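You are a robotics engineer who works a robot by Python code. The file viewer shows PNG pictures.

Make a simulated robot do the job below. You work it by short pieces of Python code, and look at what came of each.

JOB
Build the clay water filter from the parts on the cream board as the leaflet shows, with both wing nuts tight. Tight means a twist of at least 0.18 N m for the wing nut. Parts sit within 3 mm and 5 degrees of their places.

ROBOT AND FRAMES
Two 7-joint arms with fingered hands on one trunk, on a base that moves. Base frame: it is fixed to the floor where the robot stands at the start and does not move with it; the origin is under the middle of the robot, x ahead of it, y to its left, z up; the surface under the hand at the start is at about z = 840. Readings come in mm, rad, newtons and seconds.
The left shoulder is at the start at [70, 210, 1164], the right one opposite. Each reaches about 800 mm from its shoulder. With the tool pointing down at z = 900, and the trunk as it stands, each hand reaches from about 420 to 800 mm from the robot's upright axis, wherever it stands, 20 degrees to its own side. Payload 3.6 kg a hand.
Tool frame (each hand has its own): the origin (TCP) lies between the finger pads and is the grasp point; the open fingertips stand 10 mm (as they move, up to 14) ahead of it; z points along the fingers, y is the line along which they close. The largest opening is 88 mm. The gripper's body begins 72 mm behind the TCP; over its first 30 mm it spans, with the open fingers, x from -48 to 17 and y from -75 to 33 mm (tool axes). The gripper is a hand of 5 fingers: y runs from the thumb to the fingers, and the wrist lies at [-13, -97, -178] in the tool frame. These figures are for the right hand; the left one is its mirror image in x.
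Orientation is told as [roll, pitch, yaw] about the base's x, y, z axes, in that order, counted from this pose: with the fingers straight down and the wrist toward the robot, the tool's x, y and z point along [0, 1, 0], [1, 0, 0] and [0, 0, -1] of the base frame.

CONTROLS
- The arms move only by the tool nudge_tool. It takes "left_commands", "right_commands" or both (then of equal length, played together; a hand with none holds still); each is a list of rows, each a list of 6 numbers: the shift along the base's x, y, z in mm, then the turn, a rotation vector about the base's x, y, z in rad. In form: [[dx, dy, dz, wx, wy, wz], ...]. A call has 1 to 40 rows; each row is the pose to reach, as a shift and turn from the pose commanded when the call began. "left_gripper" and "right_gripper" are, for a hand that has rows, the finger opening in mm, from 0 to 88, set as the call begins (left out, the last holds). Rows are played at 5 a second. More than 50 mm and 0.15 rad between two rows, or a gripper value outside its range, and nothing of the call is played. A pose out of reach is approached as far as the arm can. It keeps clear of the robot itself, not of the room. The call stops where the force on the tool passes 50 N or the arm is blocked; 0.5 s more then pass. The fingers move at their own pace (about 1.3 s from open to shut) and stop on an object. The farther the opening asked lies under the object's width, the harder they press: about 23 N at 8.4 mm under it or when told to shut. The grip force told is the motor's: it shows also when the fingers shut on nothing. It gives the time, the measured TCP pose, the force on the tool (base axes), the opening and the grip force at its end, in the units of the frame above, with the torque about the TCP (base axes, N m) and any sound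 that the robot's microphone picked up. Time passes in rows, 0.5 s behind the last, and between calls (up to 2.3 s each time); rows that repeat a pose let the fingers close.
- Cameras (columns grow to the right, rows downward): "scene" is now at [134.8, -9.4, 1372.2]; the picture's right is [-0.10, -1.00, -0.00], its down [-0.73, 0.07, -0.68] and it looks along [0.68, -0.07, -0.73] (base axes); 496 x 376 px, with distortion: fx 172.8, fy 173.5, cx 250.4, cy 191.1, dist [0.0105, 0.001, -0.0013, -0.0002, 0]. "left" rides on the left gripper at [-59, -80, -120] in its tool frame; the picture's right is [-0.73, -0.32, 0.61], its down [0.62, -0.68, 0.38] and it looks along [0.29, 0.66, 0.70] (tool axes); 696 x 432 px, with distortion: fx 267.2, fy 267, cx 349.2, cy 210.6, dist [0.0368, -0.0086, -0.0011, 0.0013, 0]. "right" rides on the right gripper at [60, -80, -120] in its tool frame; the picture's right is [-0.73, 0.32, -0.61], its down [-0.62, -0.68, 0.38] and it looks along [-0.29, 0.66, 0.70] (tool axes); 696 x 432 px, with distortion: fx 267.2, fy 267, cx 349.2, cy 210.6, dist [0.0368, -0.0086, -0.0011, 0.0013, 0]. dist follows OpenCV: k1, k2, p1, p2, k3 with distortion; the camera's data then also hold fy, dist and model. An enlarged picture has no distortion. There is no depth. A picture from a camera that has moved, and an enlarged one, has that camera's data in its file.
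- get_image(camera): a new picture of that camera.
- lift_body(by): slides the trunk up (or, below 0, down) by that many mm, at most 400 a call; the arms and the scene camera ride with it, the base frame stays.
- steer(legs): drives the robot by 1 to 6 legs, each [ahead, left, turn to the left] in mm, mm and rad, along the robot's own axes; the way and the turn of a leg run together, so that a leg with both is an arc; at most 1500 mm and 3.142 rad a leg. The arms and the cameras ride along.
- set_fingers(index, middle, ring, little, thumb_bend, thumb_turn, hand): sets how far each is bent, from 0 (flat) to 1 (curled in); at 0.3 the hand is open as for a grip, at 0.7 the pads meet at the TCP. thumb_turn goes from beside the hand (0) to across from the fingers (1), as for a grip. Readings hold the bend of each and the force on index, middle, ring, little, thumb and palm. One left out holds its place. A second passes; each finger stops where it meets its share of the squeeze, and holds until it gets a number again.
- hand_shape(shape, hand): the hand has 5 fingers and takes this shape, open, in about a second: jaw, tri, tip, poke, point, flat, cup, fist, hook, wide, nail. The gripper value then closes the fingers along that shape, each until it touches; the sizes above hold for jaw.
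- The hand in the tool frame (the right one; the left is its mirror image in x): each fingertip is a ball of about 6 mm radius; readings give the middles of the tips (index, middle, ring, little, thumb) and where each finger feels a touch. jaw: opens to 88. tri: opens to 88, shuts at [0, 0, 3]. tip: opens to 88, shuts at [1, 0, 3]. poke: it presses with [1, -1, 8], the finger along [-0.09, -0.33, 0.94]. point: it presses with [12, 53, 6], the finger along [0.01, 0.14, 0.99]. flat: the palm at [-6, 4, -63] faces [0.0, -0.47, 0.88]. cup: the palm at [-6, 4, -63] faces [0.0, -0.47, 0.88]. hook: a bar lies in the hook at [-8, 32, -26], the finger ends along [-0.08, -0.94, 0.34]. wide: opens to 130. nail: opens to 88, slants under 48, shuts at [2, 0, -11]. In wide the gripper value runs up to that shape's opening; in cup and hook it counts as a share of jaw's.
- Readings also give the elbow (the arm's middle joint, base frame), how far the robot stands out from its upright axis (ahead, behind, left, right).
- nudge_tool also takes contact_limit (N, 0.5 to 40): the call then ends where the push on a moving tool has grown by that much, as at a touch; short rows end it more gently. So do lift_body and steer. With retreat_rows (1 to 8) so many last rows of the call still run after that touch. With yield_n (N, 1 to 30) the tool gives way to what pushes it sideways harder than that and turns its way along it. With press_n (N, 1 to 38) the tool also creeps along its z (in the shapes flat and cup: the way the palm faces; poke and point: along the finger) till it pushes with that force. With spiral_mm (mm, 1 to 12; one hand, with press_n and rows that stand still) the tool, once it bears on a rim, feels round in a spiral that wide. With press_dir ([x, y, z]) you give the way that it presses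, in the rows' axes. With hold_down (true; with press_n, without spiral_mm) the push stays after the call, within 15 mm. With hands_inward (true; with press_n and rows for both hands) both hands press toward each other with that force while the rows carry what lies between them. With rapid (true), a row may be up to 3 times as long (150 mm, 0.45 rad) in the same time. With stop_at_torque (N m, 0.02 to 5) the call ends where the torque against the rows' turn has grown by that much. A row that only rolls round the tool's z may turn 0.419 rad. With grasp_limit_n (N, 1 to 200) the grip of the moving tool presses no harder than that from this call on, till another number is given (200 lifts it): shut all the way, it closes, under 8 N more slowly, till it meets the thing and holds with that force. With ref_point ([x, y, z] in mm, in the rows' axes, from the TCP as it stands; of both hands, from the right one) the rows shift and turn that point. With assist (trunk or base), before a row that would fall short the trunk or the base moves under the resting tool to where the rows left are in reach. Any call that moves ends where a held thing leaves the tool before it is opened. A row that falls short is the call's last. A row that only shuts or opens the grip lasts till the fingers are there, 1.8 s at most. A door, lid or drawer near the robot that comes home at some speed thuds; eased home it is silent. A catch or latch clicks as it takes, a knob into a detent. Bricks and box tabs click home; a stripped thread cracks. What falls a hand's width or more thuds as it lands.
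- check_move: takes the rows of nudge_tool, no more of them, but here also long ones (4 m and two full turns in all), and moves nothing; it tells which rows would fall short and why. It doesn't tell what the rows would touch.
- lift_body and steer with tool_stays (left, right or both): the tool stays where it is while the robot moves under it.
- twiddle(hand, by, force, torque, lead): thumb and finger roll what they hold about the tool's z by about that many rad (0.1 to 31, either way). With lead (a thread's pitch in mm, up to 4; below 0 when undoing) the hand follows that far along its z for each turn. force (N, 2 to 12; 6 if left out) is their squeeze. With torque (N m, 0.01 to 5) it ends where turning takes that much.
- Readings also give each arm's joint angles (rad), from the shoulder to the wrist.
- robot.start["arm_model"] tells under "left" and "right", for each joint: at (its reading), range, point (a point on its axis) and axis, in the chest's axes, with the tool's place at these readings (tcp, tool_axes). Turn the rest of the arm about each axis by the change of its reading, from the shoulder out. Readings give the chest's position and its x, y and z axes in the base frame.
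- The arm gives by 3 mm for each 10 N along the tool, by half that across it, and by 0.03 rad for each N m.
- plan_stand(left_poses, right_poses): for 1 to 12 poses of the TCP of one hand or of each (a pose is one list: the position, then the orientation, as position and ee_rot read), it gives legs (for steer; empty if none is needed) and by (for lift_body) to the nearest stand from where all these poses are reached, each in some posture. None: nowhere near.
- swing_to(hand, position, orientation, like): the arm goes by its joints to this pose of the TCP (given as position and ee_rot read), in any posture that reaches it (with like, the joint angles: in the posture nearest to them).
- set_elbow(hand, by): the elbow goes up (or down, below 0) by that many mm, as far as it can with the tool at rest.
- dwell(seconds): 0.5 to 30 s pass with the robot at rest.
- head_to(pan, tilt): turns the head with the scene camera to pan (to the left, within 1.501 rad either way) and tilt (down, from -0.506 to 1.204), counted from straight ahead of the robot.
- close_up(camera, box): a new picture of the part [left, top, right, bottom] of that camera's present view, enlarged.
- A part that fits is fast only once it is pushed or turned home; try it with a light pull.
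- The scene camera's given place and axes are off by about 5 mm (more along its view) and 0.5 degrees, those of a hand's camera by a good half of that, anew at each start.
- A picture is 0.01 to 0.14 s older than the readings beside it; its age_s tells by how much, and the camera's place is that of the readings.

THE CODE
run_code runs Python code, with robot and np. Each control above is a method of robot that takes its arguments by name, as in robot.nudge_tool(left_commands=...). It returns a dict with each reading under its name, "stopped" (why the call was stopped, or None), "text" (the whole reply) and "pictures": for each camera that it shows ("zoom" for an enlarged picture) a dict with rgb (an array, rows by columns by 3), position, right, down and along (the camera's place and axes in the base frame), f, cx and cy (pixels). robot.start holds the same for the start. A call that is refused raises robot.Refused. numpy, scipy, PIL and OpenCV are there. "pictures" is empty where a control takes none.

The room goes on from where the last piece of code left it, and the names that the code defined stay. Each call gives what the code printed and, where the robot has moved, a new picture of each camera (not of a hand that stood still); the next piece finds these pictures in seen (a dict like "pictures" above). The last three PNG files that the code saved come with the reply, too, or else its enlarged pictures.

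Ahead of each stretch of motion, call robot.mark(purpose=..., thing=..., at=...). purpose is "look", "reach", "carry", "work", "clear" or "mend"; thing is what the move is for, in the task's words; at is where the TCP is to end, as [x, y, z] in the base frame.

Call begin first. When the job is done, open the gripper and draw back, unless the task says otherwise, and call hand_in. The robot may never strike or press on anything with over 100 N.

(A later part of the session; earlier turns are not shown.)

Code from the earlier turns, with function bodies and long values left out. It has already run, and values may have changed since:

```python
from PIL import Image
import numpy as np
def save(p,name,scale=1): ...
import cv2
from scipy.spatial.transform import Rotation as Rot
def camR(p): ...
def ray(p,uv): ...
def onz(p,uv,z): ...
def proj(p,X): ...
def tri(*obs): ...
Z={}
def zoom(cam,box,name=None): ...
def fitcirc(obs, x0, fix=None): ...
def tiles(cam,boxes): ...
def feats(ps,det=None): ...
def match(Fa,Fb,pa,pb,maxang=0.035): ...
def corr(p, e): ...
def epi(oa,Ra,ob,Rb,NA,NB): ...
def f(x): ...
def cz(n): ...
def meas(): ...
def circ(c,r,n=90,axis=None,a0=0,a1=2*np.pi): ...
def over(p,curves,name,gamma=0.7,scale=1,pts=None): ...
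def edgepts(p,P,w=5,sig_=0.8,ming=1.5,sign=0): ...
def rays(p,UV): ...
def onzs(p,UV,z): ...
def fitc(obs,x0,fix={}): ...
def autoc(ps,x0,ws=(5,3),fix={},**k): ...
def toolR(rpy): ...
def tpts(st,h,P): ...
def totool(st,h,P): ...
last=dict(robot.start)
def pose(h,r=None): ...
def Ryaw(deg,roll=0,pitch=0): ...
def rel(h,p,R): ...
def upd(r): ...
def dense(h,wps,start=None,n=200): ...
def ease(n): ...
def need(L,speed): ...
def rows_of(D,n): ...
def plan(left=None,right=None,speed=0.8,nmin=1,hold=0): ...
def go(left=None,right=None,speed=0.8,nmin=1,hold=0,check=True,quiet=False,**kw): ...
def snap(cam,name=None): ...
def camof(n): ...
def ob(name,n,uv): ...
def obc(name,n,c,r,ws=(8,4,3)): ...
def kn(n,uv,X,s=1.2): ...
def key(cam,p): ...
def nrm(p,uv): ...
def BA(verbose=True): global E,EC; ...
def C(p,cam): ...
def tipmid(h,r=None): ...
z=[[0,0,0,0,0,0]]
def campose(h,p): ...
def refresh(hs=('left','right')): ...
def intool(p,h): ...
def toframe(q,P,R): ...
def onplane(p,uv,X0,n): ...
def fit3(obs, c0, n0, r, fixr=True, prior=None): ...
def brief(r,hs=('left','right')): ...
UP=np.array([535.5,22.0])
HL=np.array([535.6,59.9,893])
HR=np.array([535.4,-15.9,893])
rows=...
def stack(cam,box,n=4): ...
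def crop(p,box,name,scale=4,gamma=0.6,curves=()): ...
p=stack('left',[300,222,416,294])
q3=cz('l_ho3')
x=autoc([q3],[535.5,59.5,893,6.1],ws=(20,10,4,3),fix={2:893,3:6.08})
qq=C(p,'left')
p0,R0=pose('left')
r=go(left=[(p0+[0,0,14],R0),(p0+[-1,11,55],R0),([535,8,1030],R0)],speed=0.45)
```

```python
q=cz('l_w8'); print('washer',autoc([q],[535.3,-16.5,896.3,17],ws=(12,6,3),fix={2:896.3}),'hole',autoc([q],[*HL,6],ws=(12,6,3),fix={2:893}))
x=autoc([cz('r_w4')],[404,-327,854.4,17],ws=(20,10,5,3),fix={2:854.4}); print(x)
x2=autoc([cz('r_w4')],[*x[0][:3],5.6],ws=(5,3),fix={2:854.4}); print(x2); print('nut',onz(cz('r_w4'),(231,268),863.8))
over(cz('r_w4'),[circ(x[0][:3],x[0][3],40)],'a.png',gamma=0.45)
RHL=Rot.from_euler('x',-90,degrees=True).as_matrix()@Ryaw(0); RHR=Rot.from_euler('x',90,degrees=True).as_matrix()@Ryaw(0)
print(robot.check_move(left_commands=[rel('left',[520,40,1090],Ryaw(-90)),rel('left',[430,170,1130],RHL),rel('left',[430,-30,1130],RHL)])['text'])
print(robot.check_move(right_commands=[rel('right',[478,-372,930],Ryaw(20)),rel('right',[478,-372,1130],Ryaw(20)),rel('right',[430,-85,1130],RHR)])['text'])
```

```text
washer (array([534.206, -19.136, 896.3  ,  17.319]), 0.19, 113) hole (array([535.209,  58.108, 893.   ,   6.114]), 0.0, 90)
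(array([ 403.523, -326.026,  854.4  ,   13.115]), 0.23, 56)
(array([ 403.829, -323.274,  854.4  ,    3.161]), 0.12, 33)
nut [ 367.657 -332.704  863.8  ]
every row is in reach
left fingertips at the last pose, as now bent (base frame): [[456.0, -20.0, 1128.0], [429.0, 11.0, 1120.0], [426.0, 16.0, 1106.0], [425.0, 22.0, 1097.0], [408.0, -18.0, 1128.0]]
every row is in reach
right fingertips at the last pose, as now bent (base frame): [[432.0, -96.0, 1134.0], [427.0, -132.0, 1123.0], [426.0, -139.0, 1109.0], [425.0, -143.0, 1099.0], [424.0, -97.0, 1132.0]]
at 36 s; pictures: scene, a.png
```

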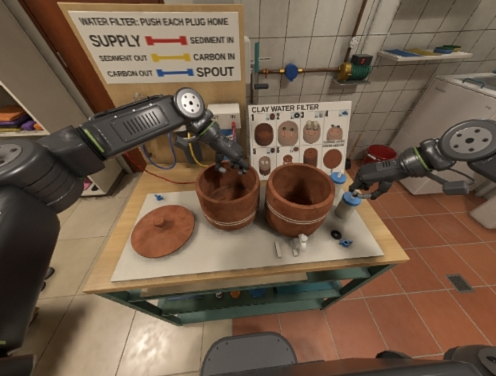

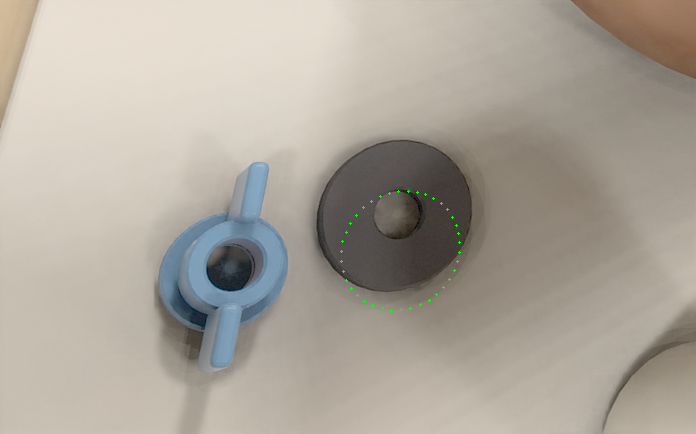

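```python
w0=onz(cz('r_w4'),(397,214),854.4); x=autoc([cz('r_w4')],[*w0,17],ws=(5,3),fix={2:854.4}); print(w0,x)
wR=w0+[0.7,0,0]; Rr=Ryaw(60)
pR=wR-Rr@[1.6,0,0]; pR[2]=862
robot.mark(purpose='mend',thing='washer',at=list(pR))
refresh()
r=go(right=[([pR[0],pR[1]-10,960],Rr),(pR+[0,0,25],Rr),(pR,Rr)],left=[([520,45,1085],Ryaw(-90)),([430,170,1130],RHL)],right_gripper=44,speed=0.8)
refresh()
zoom('right',[270,170,420,350],'r_w5'); q=cz('r_w5')
x=autoc([q],[*wR[:2],854.4,17],ws=(14,6,3),fix={2:854.4}); print(x)
tp=tpts(last,'right',last['right_fingertips']); print(tp[[0,4]].mean(0),last['right_position'])
over(q,[circ(x[0][:3],x[0][3],40),tp[[0,4]]],'a.png',gamma=0.45)
```

```text
[ 401.356 -318.339  854.4  ] (array([ 401.342, -318.225,  854.4  ,   17.195]), 0.11, 117)
22 rows
left pos [431.9, 170.2, 1125.8] rpy [-90.1   0.4   0.2] F [0.3, -1.0, -0.6] M [-0.01, 0.0, 0.02] w 36.8 g 0.1 ff [0.0, 0.0, 0.1, 0.0, 0.1, 0.0]
right pos [401.3, -319.2, 862.2] rpy [ 0.1  0.2 60. ] F [-0.3, 0.1, -0.3] M [0.03, 0.01, -0.03] w 43.4 g 0.1 ff [0.0, 0.0, 0.0, 0.1, 0.1, 0.0]
(array([ 402.594, -319.366,  854.4  ,   17.556]), 0.2, 105)
[ 402.099 -319.744  871.612] [402.67, -319.73, 860.76]
at 41 s; pictures: scene, right, left, a.png
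```

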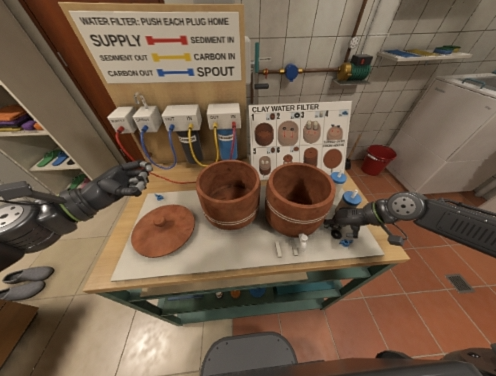

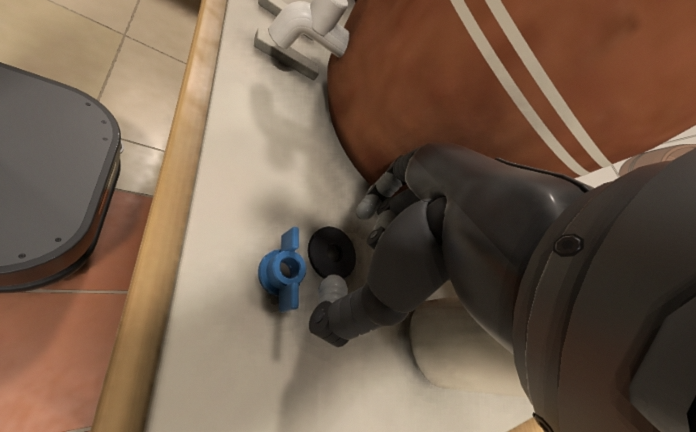

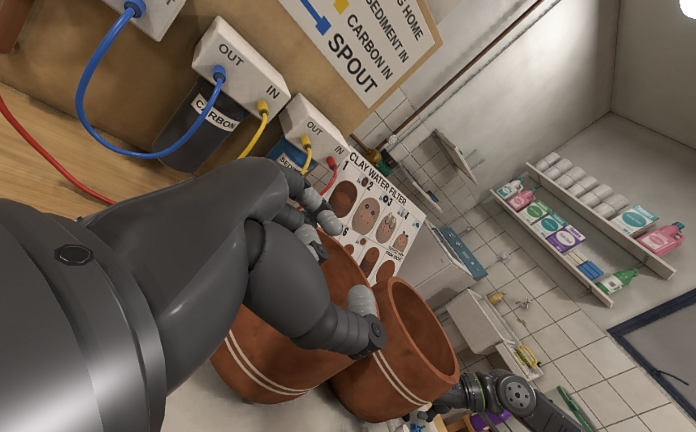

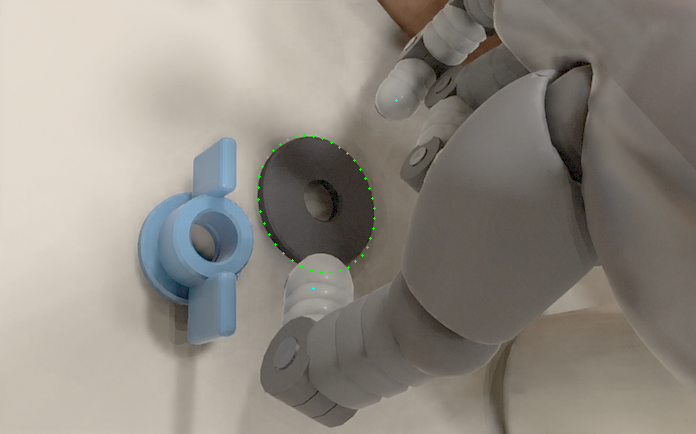

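```python
d=[0.8,0.2]
r=upd(robot.nudge_tool(right_commands=[[*d,-5,0,0,0],[*d,-9,0,0,0]]+[[*d,-10,0,0,0]]*6,press_n=3)); brief(r,['right'])
if r['right_contact_force'][2]>1.5:
    r=upd(robot.nudge_tool(right_commands=z*8,press_n=3,right_gripper=0,grasp_limit_n=3)); brief(r,['right'])
    print(r['right_fingertips'])
```

```text
right pos [403.4, -319.6, 847.7] rpy [-0.1  0.3 59.9] F [0.8, -0.7, 3.6] M [0.05, -0.03, -0.01] w 43.4 g 0.0 ff [2.7, 0.0, 0.1, 0.0, 1.6, 0.0]
  | right_touch: [[3.0, 25.6, -4.1], -, -, -, [-2.1, -24.4, -3.6]]
right pos [403.5, -319.2, 847.5] rpy [-0.1  0.1 60. ] F [-1.4, -1.1, 3.6] M [0.0, 0.0, 0.02] w 29.4 g 2.7 ff [4.1, 0.0, 0.0, 0.0, 4.4, 0.1]
  | right_touch: [[1.6, 16.6, -8.1], -, -, -, [0.8, -17.8, -6.3]]
[[1.5, 20.1, -11.5], [-7.2, -2.5, -44.4], [-20.9, -5.9, -49.9], [-31.5, -6.0, -55.6], [1.2, -22.2, -12.0]]
at 45 s; pictures: scene, right
```

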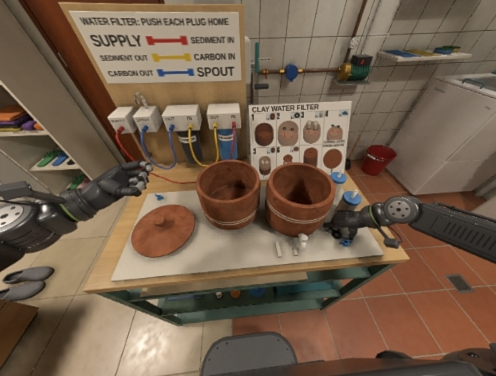

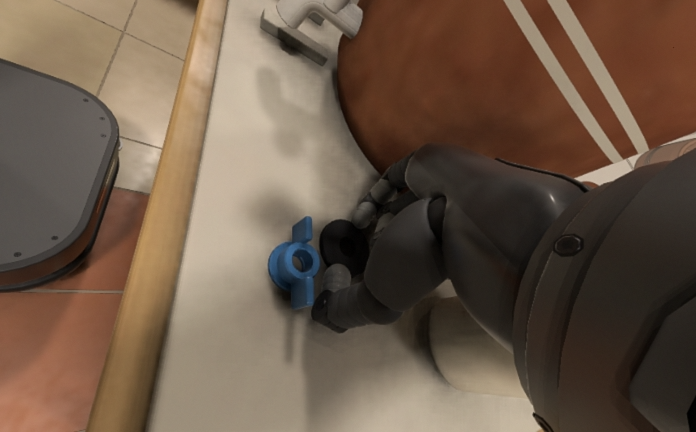

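```python
robot.mark(purpose='carry',thing='washer',at=[536,59,888])
Rr=Ryaw(106)
w1=[([403,-320,880],Ryaw(60)),([396,-322,980],Ryaw(60)),([380,-285,1034],Ryaw(66)),([378,-215,1036],Ryaw(74))]
w2=[([395,-120,1036],Ryaw(84)),([470,-20,1032],Ryaw(97)),([528,30,1022],Ryaw(104)),([535,39,985],Rr)]
print(robot.check_move(right_commands=[rel('right',*q) for q in w1+w2]+[rel('right',[537,60,886],Rr)])['text'])
r=go(right=w1,speed=0.2)
if not r['stopped']: r=go(right=w2,speed=0.22)
print(r['right_elbow'],r['right_joint angles'])
```

```text
every row is in reach
right fingertips at the last pose, as now bent (base frame): [[530.0, 78.0, 896.0], [544.0, 58.0, 929.0], [558.0, 59.0, 935.0], [568.0, 62.0, 940.0], [542.0, 38.0, 897.0]]
30 rows
right pos [377.2, -216.1, 1034.0] rpy [-0.3  0.  74. ] F [-0.2, -0.6, 0.1] M [0.01, 0.02, 0.0] w 28.4 g 3.7 ff [2.9, 0.0, 0.1, 0.0, 2.8, 0.1]
  | right_touch: [[0.9, 16.0, -5.8], -, -, -, [1.6, -18.4, -6.9]]
34 rows
right pos [535.0, 39.9, 985.2] rpy [  0.2  -0.2 105.9] F [-0.9, -1.0, -0.9] M [-0.02, -0.05, 0.01] w 28.4 g 2.8 ff [2.8, 0.0, 0.0, 0.1, 2.8, 0.0]
  | right_touch: [[1.3, 15.8, -6.0], -, -, -, [0.8, -17.7, -6.2]]
[374.0, -265.5, 1151.5] [1.539, 0.278, -1.496, 1.203, 2.056, -1.243, -1.002]
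at 60 s; pictures: scene, right
```

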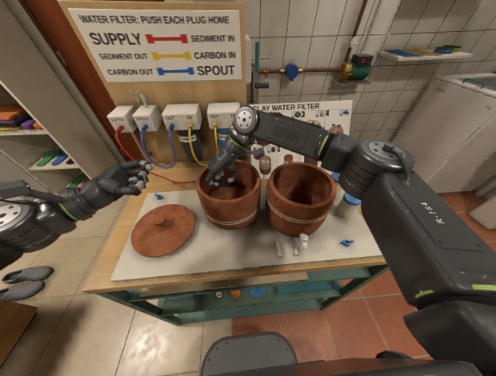

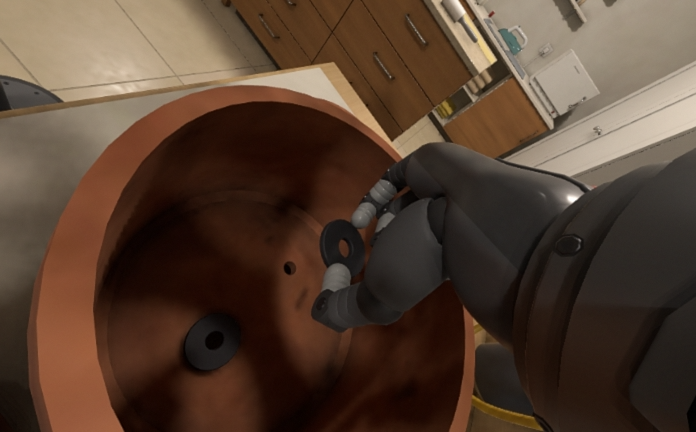

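```python
refresh()
zoom('right',[175,235,325,380],'r_ho'); zoom('right',[290,185,410,325],'r_w6'); zoom('right',[20,70,420,432],'r_rim'); zoom('scene',[185,130,268,215],'s_w7')
q=cz('r_ho'); c=onz(C(robot.get_image(camera='right')['pictures']['right'],'right'),(290,268),893); print(c)
print(obc('HL','r_ho',c,6.1,ws=(6,4,3))); print(obc('rimU','r_rim',[*UP,1012.2],87,ws=(14,8,4,3)))
c=onz(C(robot.get_image(camera='right')['pictures']['right'],'right'),(214,340),896.3); print('w1',autoc([q],[*c,17],ws=(8,4,3),fix={2:896.3}))
BA()
over(cz('r_w6'),[],'a.png',gamma=0.45); over(cz('s_w7'),[],'b.png',gamma=0.45,scale=1.6)
```

```text
[535.581  59.897 893.   ]
(array([535.37 ,  59.83 , 893.   ,   6.052]), 0.0, 120)
(array([ 535.185,   22.239, 1012.2  ,   86.611]), 0.05, 77)
w1 (array([535.025, -16.259, 896.3  ,  16.506]), 0.1, 110)
scene right 935 med 0.56
scene left 604 med 0.43
left right 293 med 0.58
right scene 54 med 0.4
right left 75 med 0.48
right right 10 med 1.04
left scene 39 med 0.69
left left 35 med 0.66
left right 55 med 1.36
wR [ 407.141 -326.818  854.698] [0.2 0.1 0.2 0.1]
wL [615.7   173.058 854.522] [0.2 0.2 0.2]
nR [ 368.452 -332.676  863.782] [0.1 0.2 0.1]
cAt [ 478.291 -372.425  976.931] [0.1 0.1]
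cBt [ 579.309 -373.396  975.696] [0.1 0.1]
tap [ 368.987 -187.393  917.542] [0.1 0.  0.1]
HL [535.588  59.878 892.779] [0.1 0.  0. ]
HR [535.319 -15.906 892.822] [0. 0.]
rimU [ 535.4     21.994 1012.251] [0.2 0.3 0.3 0.1]
wheld [ 533.208    7.2   1007.01 ] [0. 0.]
known [1.  0.7 0.7 0.6 0.4 1.5 0.7 0.9 0.8 1.1 1.5 1.1 1.6 1.1 1.4]
{'scene': array([ 0.007, -0.005,  0.002,  2.635, -5.046,  4.638]), 'left': array([ 0.003,  0.002, -0.001, -1.605, -1.785, -0.799]), 'right': array([-0.002,  0.002, -0.001,  1.071,  4.536, -4.796])}
at 60 s; pictures: a.png, b.png
```

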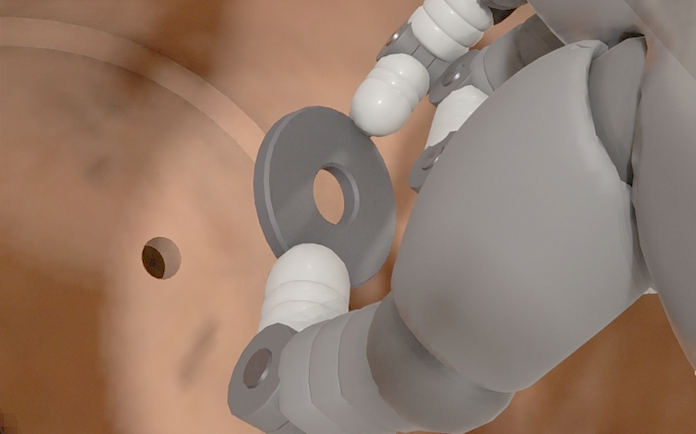

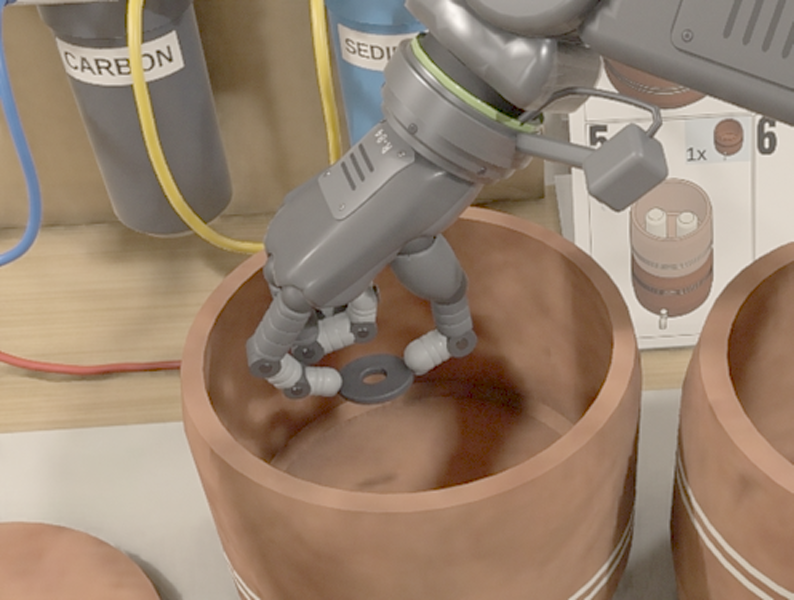

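```python
pr=intool(Z['r_w6'],'right'); ps=toframe(cz('s_w7'),*pose('right'))
X,e=tri((pr,(336,195)),(ps,np.array([375,375])/1.6)); print(X,e,onplane(pr,[(336,195)],[0,0,-7],[0,0,1]))
Rr=Ryaw(109); wt=np.array([1.2,-1.0,0])
tgt=HL-Rr@wt; tgt[2]=896; print(tgt)
r=go(right=[([tgt[0],tgt[1]-11,945],Rr),(tgt+[0,-2,18],Rr),(tgt,Rr)],speed=0.2,contact_limit=4)
refresh(['right']); print(last['right_position'],last['right_elbow'])
p=stack('right',[285,210,401,282]); Z['r_w7']=p; q=cz('r_w7')
zoom('right',[130,330,290,432],'r_ho2')
x=autoc([cz('r_ho2')],[535,-16.4,896.3,17],ws=(16,8,4,3),fix={2:896.3}); print(x)
over(q,[circ(HL,6.1,24)],'a.png',gamma=0.4); over(cz('r_ho2'),[circ(x[0][:3],x[0][3],40)],'b.png',gamma=0.4)
```

```text
[ 1.466 -2.3   -8.563] [0.7, 0.7] [[ 0.022 -0.543 -7.   ]]
[536.409  61.236 896.   ]
12 rows
right pos [537.2, 59.3, 897.6] rpy [ -0.1   0.2 109. ] F [-0.4, 0.1, 0.1] M [0.03, 0.02, 0.01] w 28.4 g 2.9 ff [2.9, 0.0, 0.0, 0.1, 2.8, 0.0]
  | right_touch: [[1.2, 16.2, -6.7], -, -, -, [0.9, -17.7, -6.0]]
[536.51, 59.44, 895.32] [374.2, -236.5, 1106.7]
(array([535.036, -17.849, 896.3  ,  16.329]), 0.06, 67)
at 64 s; pictures: scene, right, a.png, b.png
```

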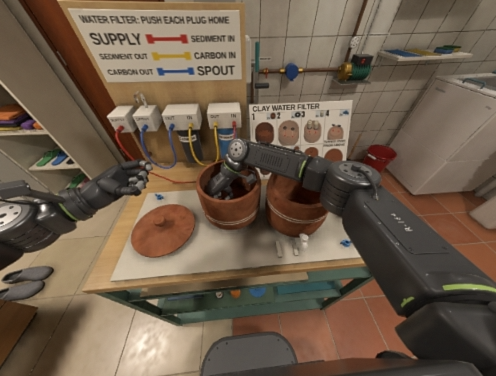

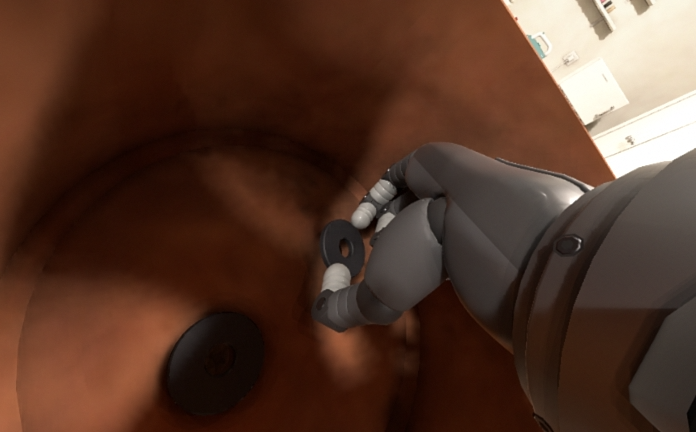

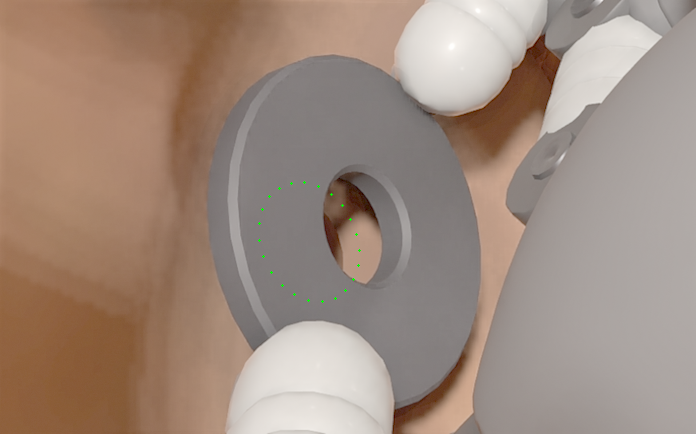

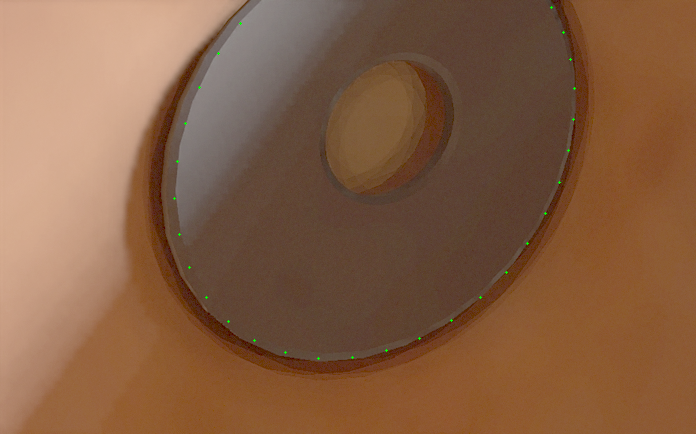

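```python
rows=[[0,0,-d,0,0,0] for d in (2.5,4.5,6,7,8,9,10)]
r=upd(robot.nudge_tool(right_commands=rows,contact_limit=2)); brief(r,['right'])
refresh(['right']); print(last['right_position'])
p=stack('right',[285,210,401,282]); Z['r_w8']=p; q=cz('r_w8')
zoom('right',[130,330,290,432],'r_ho3')
print(autoc([cz('r_ho3')],[535,-16.4,896.3,16.4],ws=(16,8,4,3),fix={2:896.3}))
x=autoc([q],[535.6,60,896.5,16.5],ws=(16,8,4,3),fix={2:896.5}); print(x)
over(q,[circ(x[0][:3],x[0][3],40)],'a.png',gamma=0.4); crop(p,[270,140,450,310],'b.png',gamma=0.7)
```

```text
STOPPED: stopped in row 7 (right hand): the force on the tool changed by as much as was asked; the commanded pose now lies on the row's line, as far along as the tool got
right pos [536.4, 59.7, 889.0] rpy [ -0.1   0.2 109. ] F [0.7, -1.2, 0.8] M [-0.01, -0.01, 0.0] w 28.4 g 3.2 ff [3.0, 0.0, 0.0, 0.1, 2.9, 0.1]
  | right_touch: [[0.7, 16.3, -5.9], -, -, -, [1.6, -17.5, -5.9]]
[536.43, 60.44, 888.35]
(array([535.471, -17.121, 896.3  ,  16.487]), 0.04, 63)
(array([535.727,  58.494, 896.5  ,  16.754]), 0.04, 101)
at 66 s; pictures: scene, right, a.png, b.png
```

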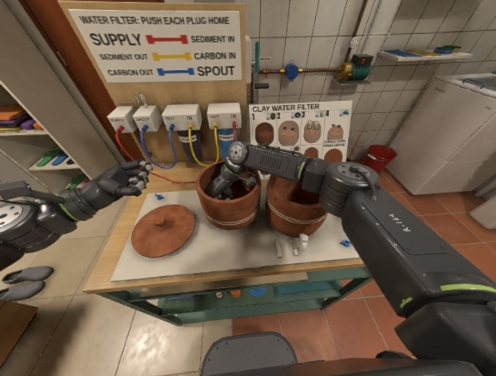

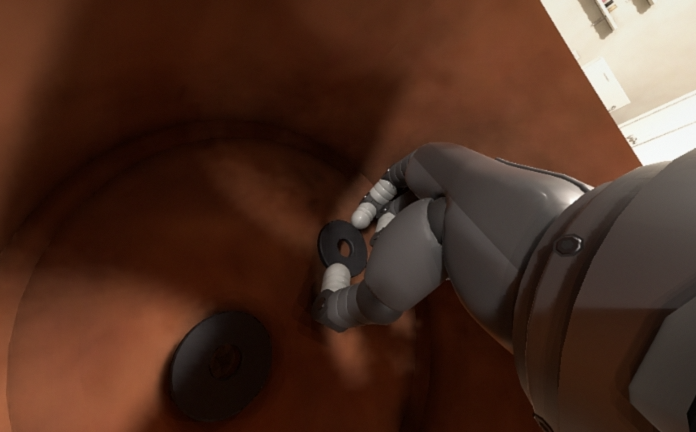

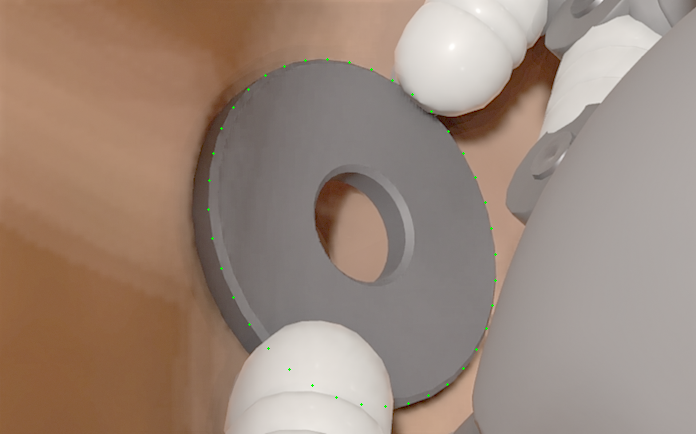

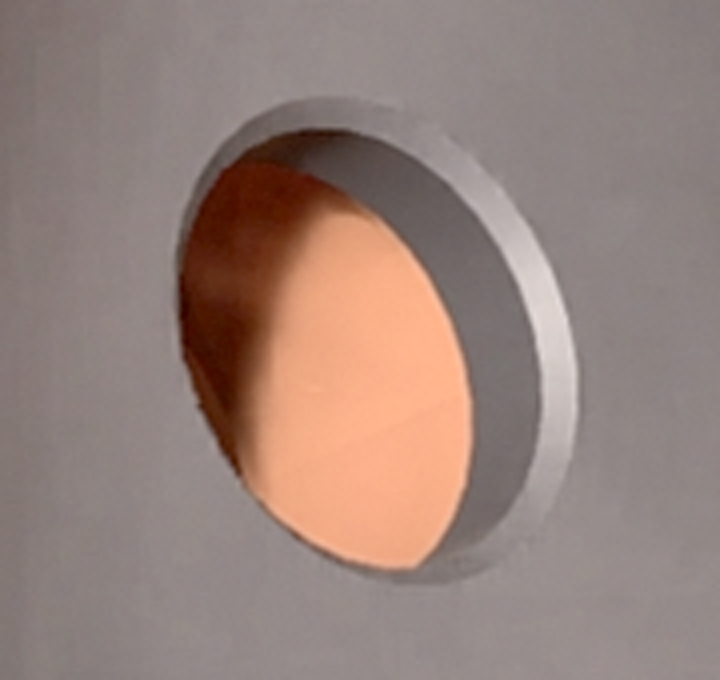

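```python
robot.mark(purpose='clear',thing='washer',at=[532,30,1045])
r=upd(robot.nudge_tool(right_commands=[[0,0,0,0,0,0]]*2,right_gripper=35)); brief(r,['right'])
p0,R0=pose('right')
r=go(right=[(p0+[0,-1,14],R0),(p0+[-1,-11,55],R0),([534,36,1010],R0),([530,25,1045],Ryaw(104))],speed=0.45)
refresh(['right'])
zoom('right',[190,235,335,360],'r_w9'); q=cz('r_w9')
for c in (HL,HR): print(autoc([q],[*c[:2],896.3,16.7],ws=(10,6,3),fix={2:896.3}))
zoom('right',[40,90,440,432],'r_rim2'); print(autoc([cz('r_rim2')],[*UP,1012.2,87],ws=(10,6,3),fix={2:1012.2}))
over(q,[circ(HL,6,20),circ(HR,6,20)],'a.png',gamma=0.45)
```

```text
right pos [536.6, 59.4, 888.8] rpy [ -0.1   0.2 108.9] F [0.1, -0.7, -0.2] M [-0.02, 0.01, -0.02] w 34.4 g 0.0 ff [1.5, 0.0, 0.0, 0.0, 0.0, 0.0]
  | right_touch: [[1.1, 51.8, -35.3], -, -, -, -]
10 rows
right pos [529.8, 23.9, 1045.0] rpy [ -0.2  -0.1 104.2] F [-0.3, 0.0, -0.3] M [0.0, 0.02, 0.0] w 35.0 g 0.0 ff [0.0, 0.1, 0.1, 0.1, 0.0, 0.0]
(array([535.174,  57.125, 896.3  ,  17.485]), 0.16, 101)
(array([534.344, -18.082, 896.3  ,  16.51 ]), 0.13, 112)
(array([ 534.564,   20.544, 1012.2  ,   86.668]), 0.02, 86)
at 70 s; pictures: scene, right, a.png
```

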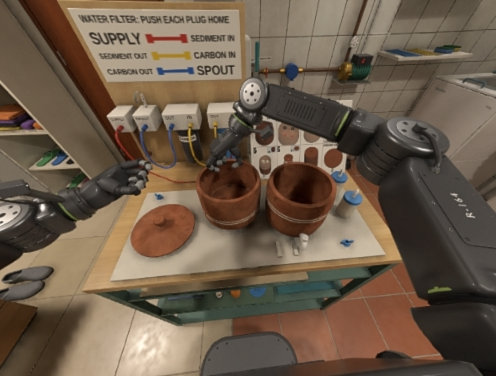

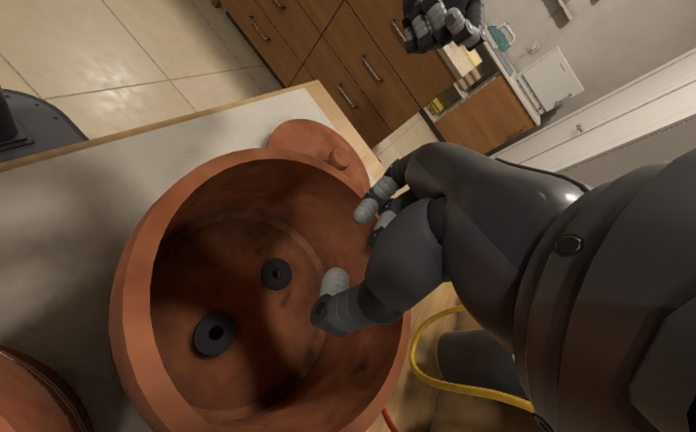

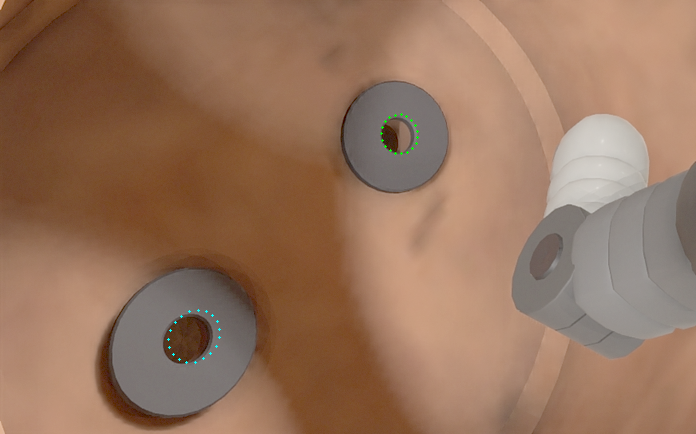

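```python
cA=autoc([cz('r_c'),cz('s_c')],[479,-373,945.5,27],ws=(6,3))[0]; cB=autoc([cz('r_c'),cz('s_c')],[579,-373,945.5,27],ws=(6,3))[0]; print(cA,cB)
robot.mark(purpose='reach',thing='candle',at=[cA[0],cA[1],930])
r=upd(robot.hand_shape(shape='tri',hand='right')); r=upd(robot.hand_shape(shape='tri',hand='left'))
print(r['right_fingertips'],r['left_fingertips'])
Rc=Ryaw(25)
r=go(right=[([505,-120,1080],Ryaw(75)),([480,-340,1065],Ryaw(32)),([cA[0],cA[1],1000],Rc)],right_gripper=78,speed=0.85)
print(r['right_fingertips'])
refresh(['right']); zoom('right',[230,190,430,400],'r_cA'); q=cz('r_cA')
x=autoc([q],cA,ws=(12,6,3),fix={2:cA[2]}); print(x); over(q,[circ(x[0][:3],x[0][3],40),circ([*cA[:2],920],25,40)],'a.png',gamma=0.6)
```

```text
[ 479.15  -373.29   945.715   27.07 ] [ 579.087 -373.465  945.655   27.195]
[[7.2, 45.9, 3.0], [-7.8, 50.2, 3.9], [-21.6, -6.7, -47.6], [-30.5, -7.5, -52.1], [0.5, -49.4, 1.6]] [[-6.9, 48.1, 3.5], [8.9, 46.1, 4.0], [20.5, -5.9, -46.0], [30.5, -7.0, -51.9], [-0.9, -47.7, 1.4]]
14 rows
right pos [480.4, -372.1, 1001.6] rpy [ 0.3 -0.1 24.7] F [-0.1, 0.2, 0.4] M [-0.05, 0.01, 0.0] w 78.9 g 0.1 ff [0.1, 0.0, 0.1, 0.0, 0.1, 0.0]
[[6.7, 45.5, 4.4], [-7.6, 45.6, 2.3], [-21.6, -6.7, -47.6], [-30.5, -7.3, -52.2], [-0.2, -45.1, 3.4]]
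(array([ 479.158, -372.03 ,  945.715,   27.129]), 0.21, 112)
at 77 s; pictures: scene, right, left, a.png
```

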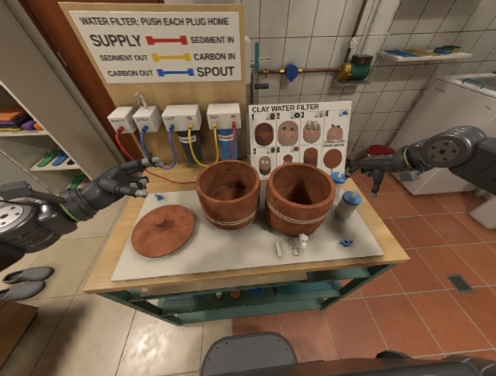

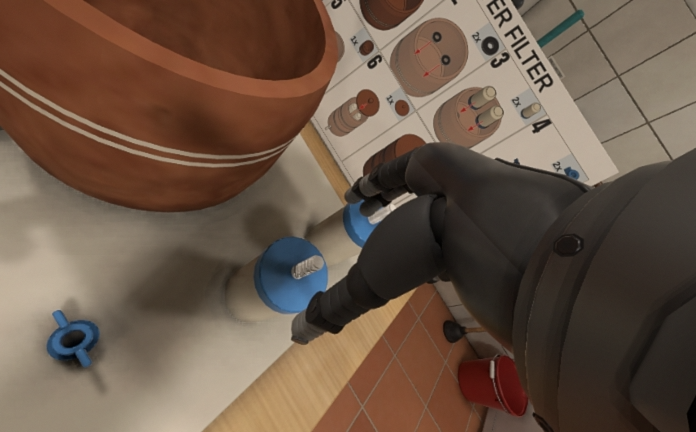

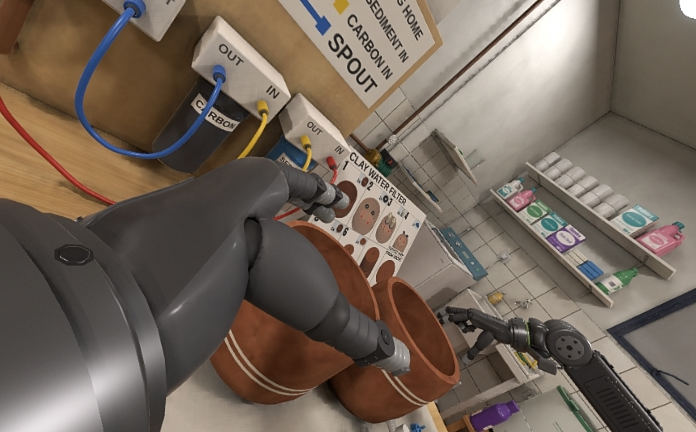

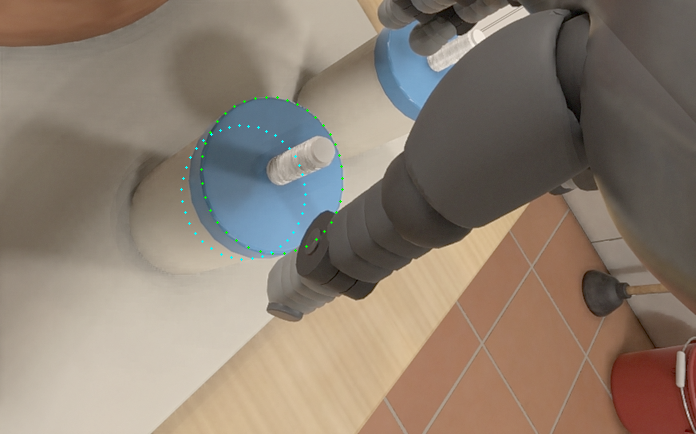

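```python
pg=np.array([479.0,-372.6,935])
r=go(right=[(pg,Rc)],speed=0.45,contact_limit=None) if False else go(right=[(pg,Rc)],speed=0.45)
r=upd(robot.nudge_tool(right_commands=z*1,right_gripper=0,grasp_limit_n=20)); brief(r,['right']); print(r['right_fingertips'])
```

```text
5 rows
right pos [480.4, -371.8, 936.2] rpy [-0.2  0.1 24.9] F [0.0, -0.1, -0.2] M [0.0, 0.0, -0.01] w 78.9 g 0.1 ff [0.0, 0.0, 0.1, 0.0, 0.0, 0.0]
right pos [479.1, -372.8, 934.7] rpy [-0.2  0.1 24.8] F [-0.2, -0.5, 0.1] M [-0.02, 0.01, 0.0] w 42.1 g 19.6 ff [10.2, 10.9, 0.0, 0.0, 19.4, 0.0]
  | right_touch: [[5.9, 24.5, 1.4], [-7.2, 23.9, 2.5], -, -, [0.9, -27.9, -1.3]]
[[6.6, 28.2, 2.6], [-7.3, 27.2, 3.0], [-20.2, -6.0, -51.8], [-29.1, -6.9, -56.1], [0.0, -31.3, 3.2]]
at 83 s; pictures: scene, right
```

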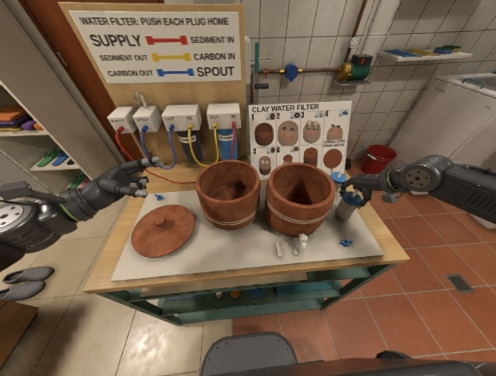

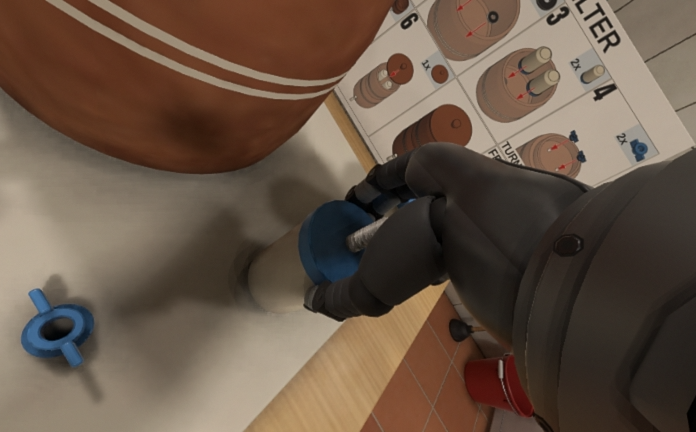

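```python
def Rx(d): return Rot.from_euler('x',d,degrees=True).as_matrix()
HO_R=np.array([430,-95,1125.])
robot.mark(purpose='carry',thing='candle',at=list(HO_R))
refresh()
r=go(right=[([478,-373,985],Rc),([465,-365,1095],Rx(25)@Ryaw(15)),([440,-250,1128],Rx(72)@Ryaw(3)),(HO_R,RHR)],left=[([430,30,1125],RHL)],left_gripper=76,speed=0.7,hold=2)
refresh()
zoom('scene',[195,105,335,210],'s_ho'); zoom('left',[270,160,470,370],'l_hd'); zoom('right',[230,170,430,360],'r_hd')
over(cz('s_ho'),[],'a.png',gamma=0.6,scale=1.6); over(cz('l_hd'),[],'b.png',gamma=0.6); over(cz('r_hd'),[],'c.png',gamma=0.6)
```

```text
23 rows
left pos [432.0, 27.7, 1128.2] rpy [-90.1   0.1   0.2] F [0.3, -0.1, -1.1] M [-0.02, 0.0, -0.03] w 74.1 g 0.2 ff [0.0, 0.0, 0.0, 0.0, 0.0, 0.0]
right pos [429.5, -96.4, 1128.0] rpy [89.7  0.2 -0.1] F [0.0, 0.1, -1.4] M [-0.07, -0.02, 0.01] w 41.2 g 19.8 ff [10.6, 11.1, 0.0, 0.0, 20.0, 0.0]
  | right_touch: [[6.6, 25.5, 1.6], [-5.7, 23.3, 2.8], -, -, [0.8, -28.1, -1.1]]
at 90 s; pictures: scene, right, left, a.png, b.png, c.png
```

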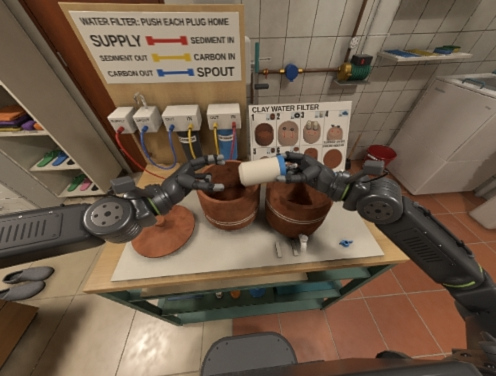

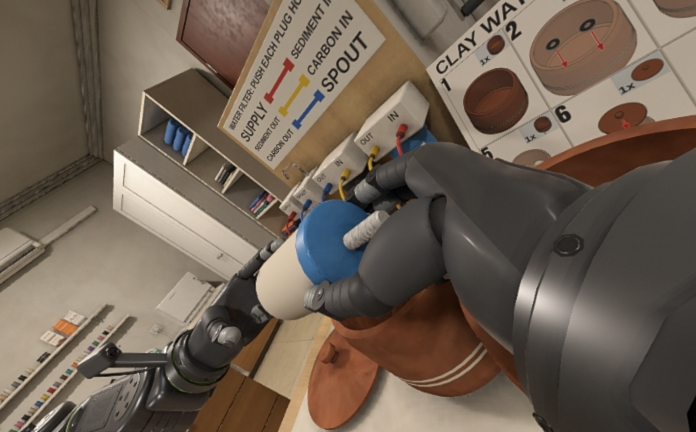

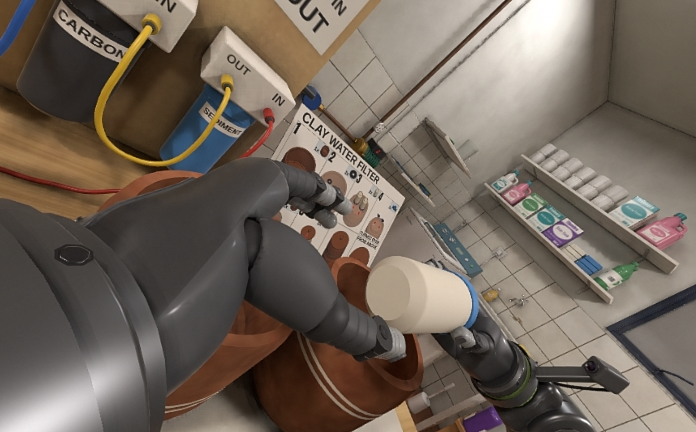

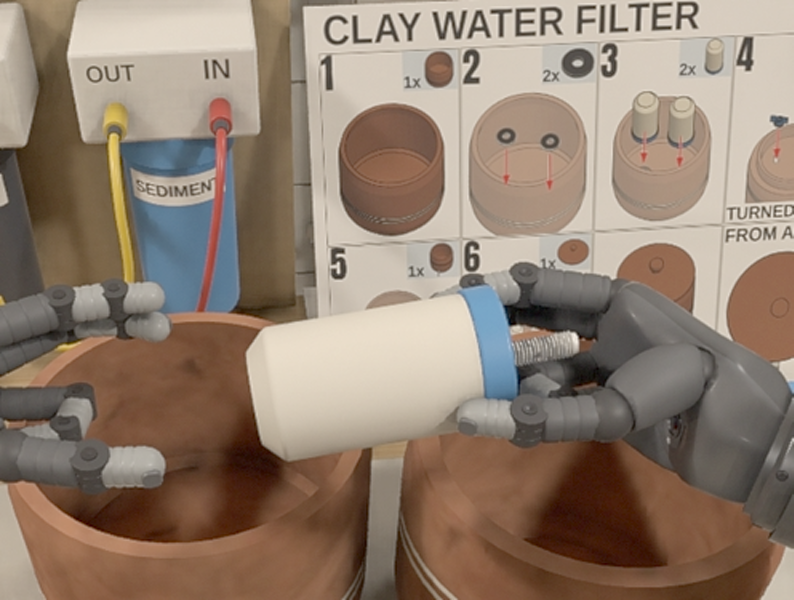

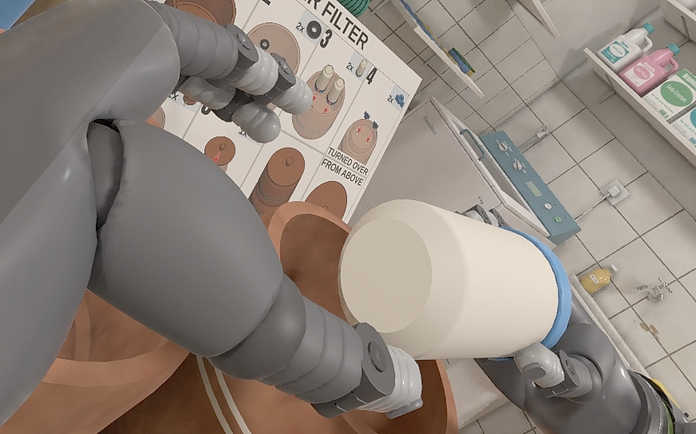

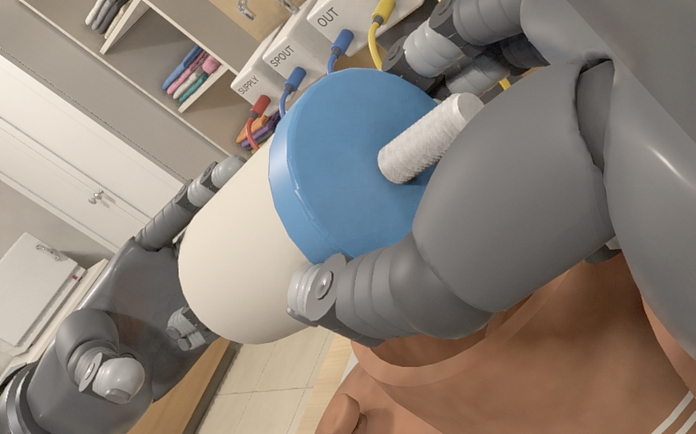

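```python
dome,e1=tri((cz('l_hd'),(386,276)),(cz('s_ho'),np.array([254.5,398])/1.6))
tip,e2=tri((cz('r_hd'),(469,108)),(cz('s_ho'),np.array([577,342])/1.6))
base,e3=tri((cz('r_hd'),(394,163)),(cz('s_ho'),np.array([511,354])/1.6))
ax=(dome-tip)/np.linalg.norm(dome-tip); print(dome,e1,tip,e2,base,e3,ax,np.linalg.norm(dome-tip))
print(last['left_position'],last['right_position'])
def candle_curves(tip,ax):
    return [circ(tip,4,12,ax),circ(tip+30*ax,27,40,ax),circ(tip+40*ax,27,40,ax),circ(tip+116*ax,25,40,ax),circ(tip+124*ax,18,30,ax)]
for n,fn,sc in (('s_ho','a.png',1.6),('l_hd','b.png',1),('r_hd','c.png',1)): over(cz(n),candle_curves(tip,ax),fn,gamma=0.8,scale=sc)
```

```text
[ 425.632  -14.353 1118.072] [1.7, 1.7] [ 429.705 -139.117 1133.886] [0.3, 0.3] [ 427.16 -113.04 1131.83] [0.5, 0.5] [-0.032  0.992 -0.126] 125.82750066413432
[429.7, 30.25, 1124.61] [430.04, -95.35, 1126.68]
at 90 s; pictures: a.png, b.png, c.png
```

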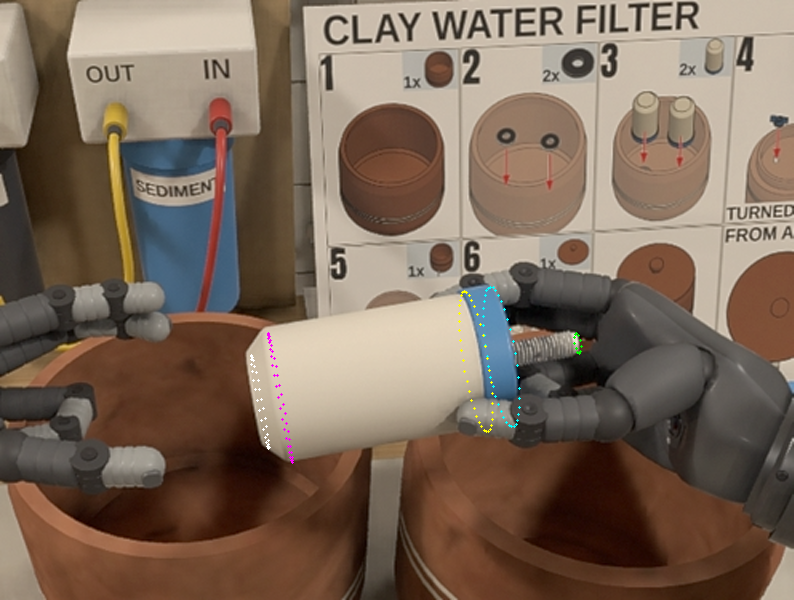

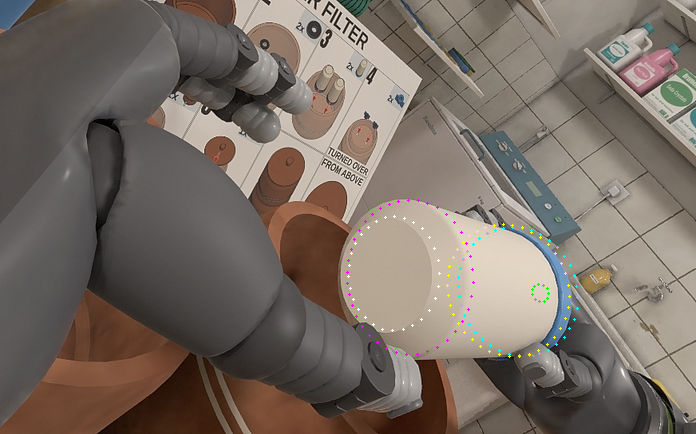

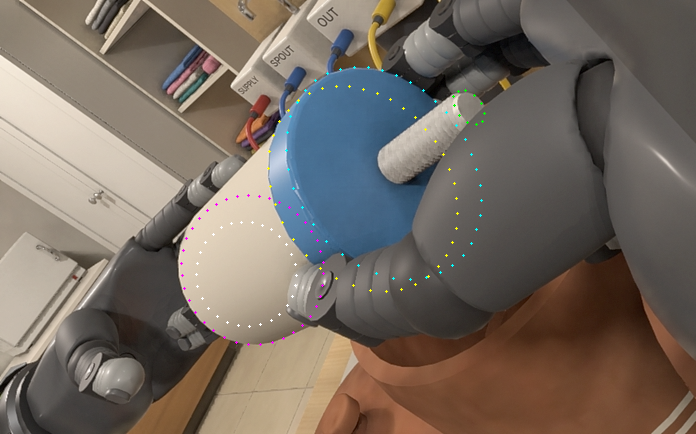

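```python
def align(R,zdir):
    a=R[:,2]; b=np.array(zdir)/np.linalg.norm(zdir); v=np.cross(a,b); s=np.linalg.norm(v)
    return Rot.from_rotvec(v/(s+1e-12)*np.arctan2(s,a@b)).as_matrix()@R
RL=align(RHL,-ax); pL=dome-22*ax+RL@[0,0.5,0]
robot.mark(purpose='reach',thing='candle',at=list(pL))
r=go(left=[(pL+35*ax,RL),(pL,RL)],speed=0.4)
r=upd(robot.nudge_tool(left_commands=z*1,left_gripper=0,grasp_limit_n=22)); brief(r); print(r['left_fingertips'])
```

```text
7 rows
left pos [429.4, -39.1, 1122.0] rpy [-97.3  -0.1   1.4] F [0.2, 0.3, 0.0] M [0.01, 0.0, 0.0] w 74.1 g 0.0 ff [0.1, 0.0, 0.1, 0.0, 0.0, 0.0]
left pos [428.9, -39.4, 1121.7] rpy [-97.3  -0.1   1.4] F [-0.8, 0.6, -0.5] M [0.0, 0.01, 0.0] w 43.8 g 22.4 ff [9.2, 8.9, 0.0, 0.0, 18.6, 0.0]
right pos [429.5, -96.7, 1127.9] rpy [89.7  0.2 -0.1] F [1.4, 1.1, -1.0] M [-0.04, -0.03, -0.02] w 40.9 g 19.5 ff [10.6, 11.5, 0.0, 0.0, 19.2, 0.0]
  | left_touch: [[-6.3, 24.4, 3.4], [6.8, 24.4, 2.8], -, -, [-0.1, -26.6, 1.7]] / right_touch: [[6.1, 23.6, 1.8], [-6.3, 22.6, 2.7], -, -, [1.6, -28.0, -1.2]]
[[-7.9, 26.9, 3.6], [7.6, 26.4, 3.9], [21.1, -6.2, -48.4], [29.6, -7.9, -54.2], [0.2, -29.8, 3.1]]
at 93 s; pictures: scene, left
```

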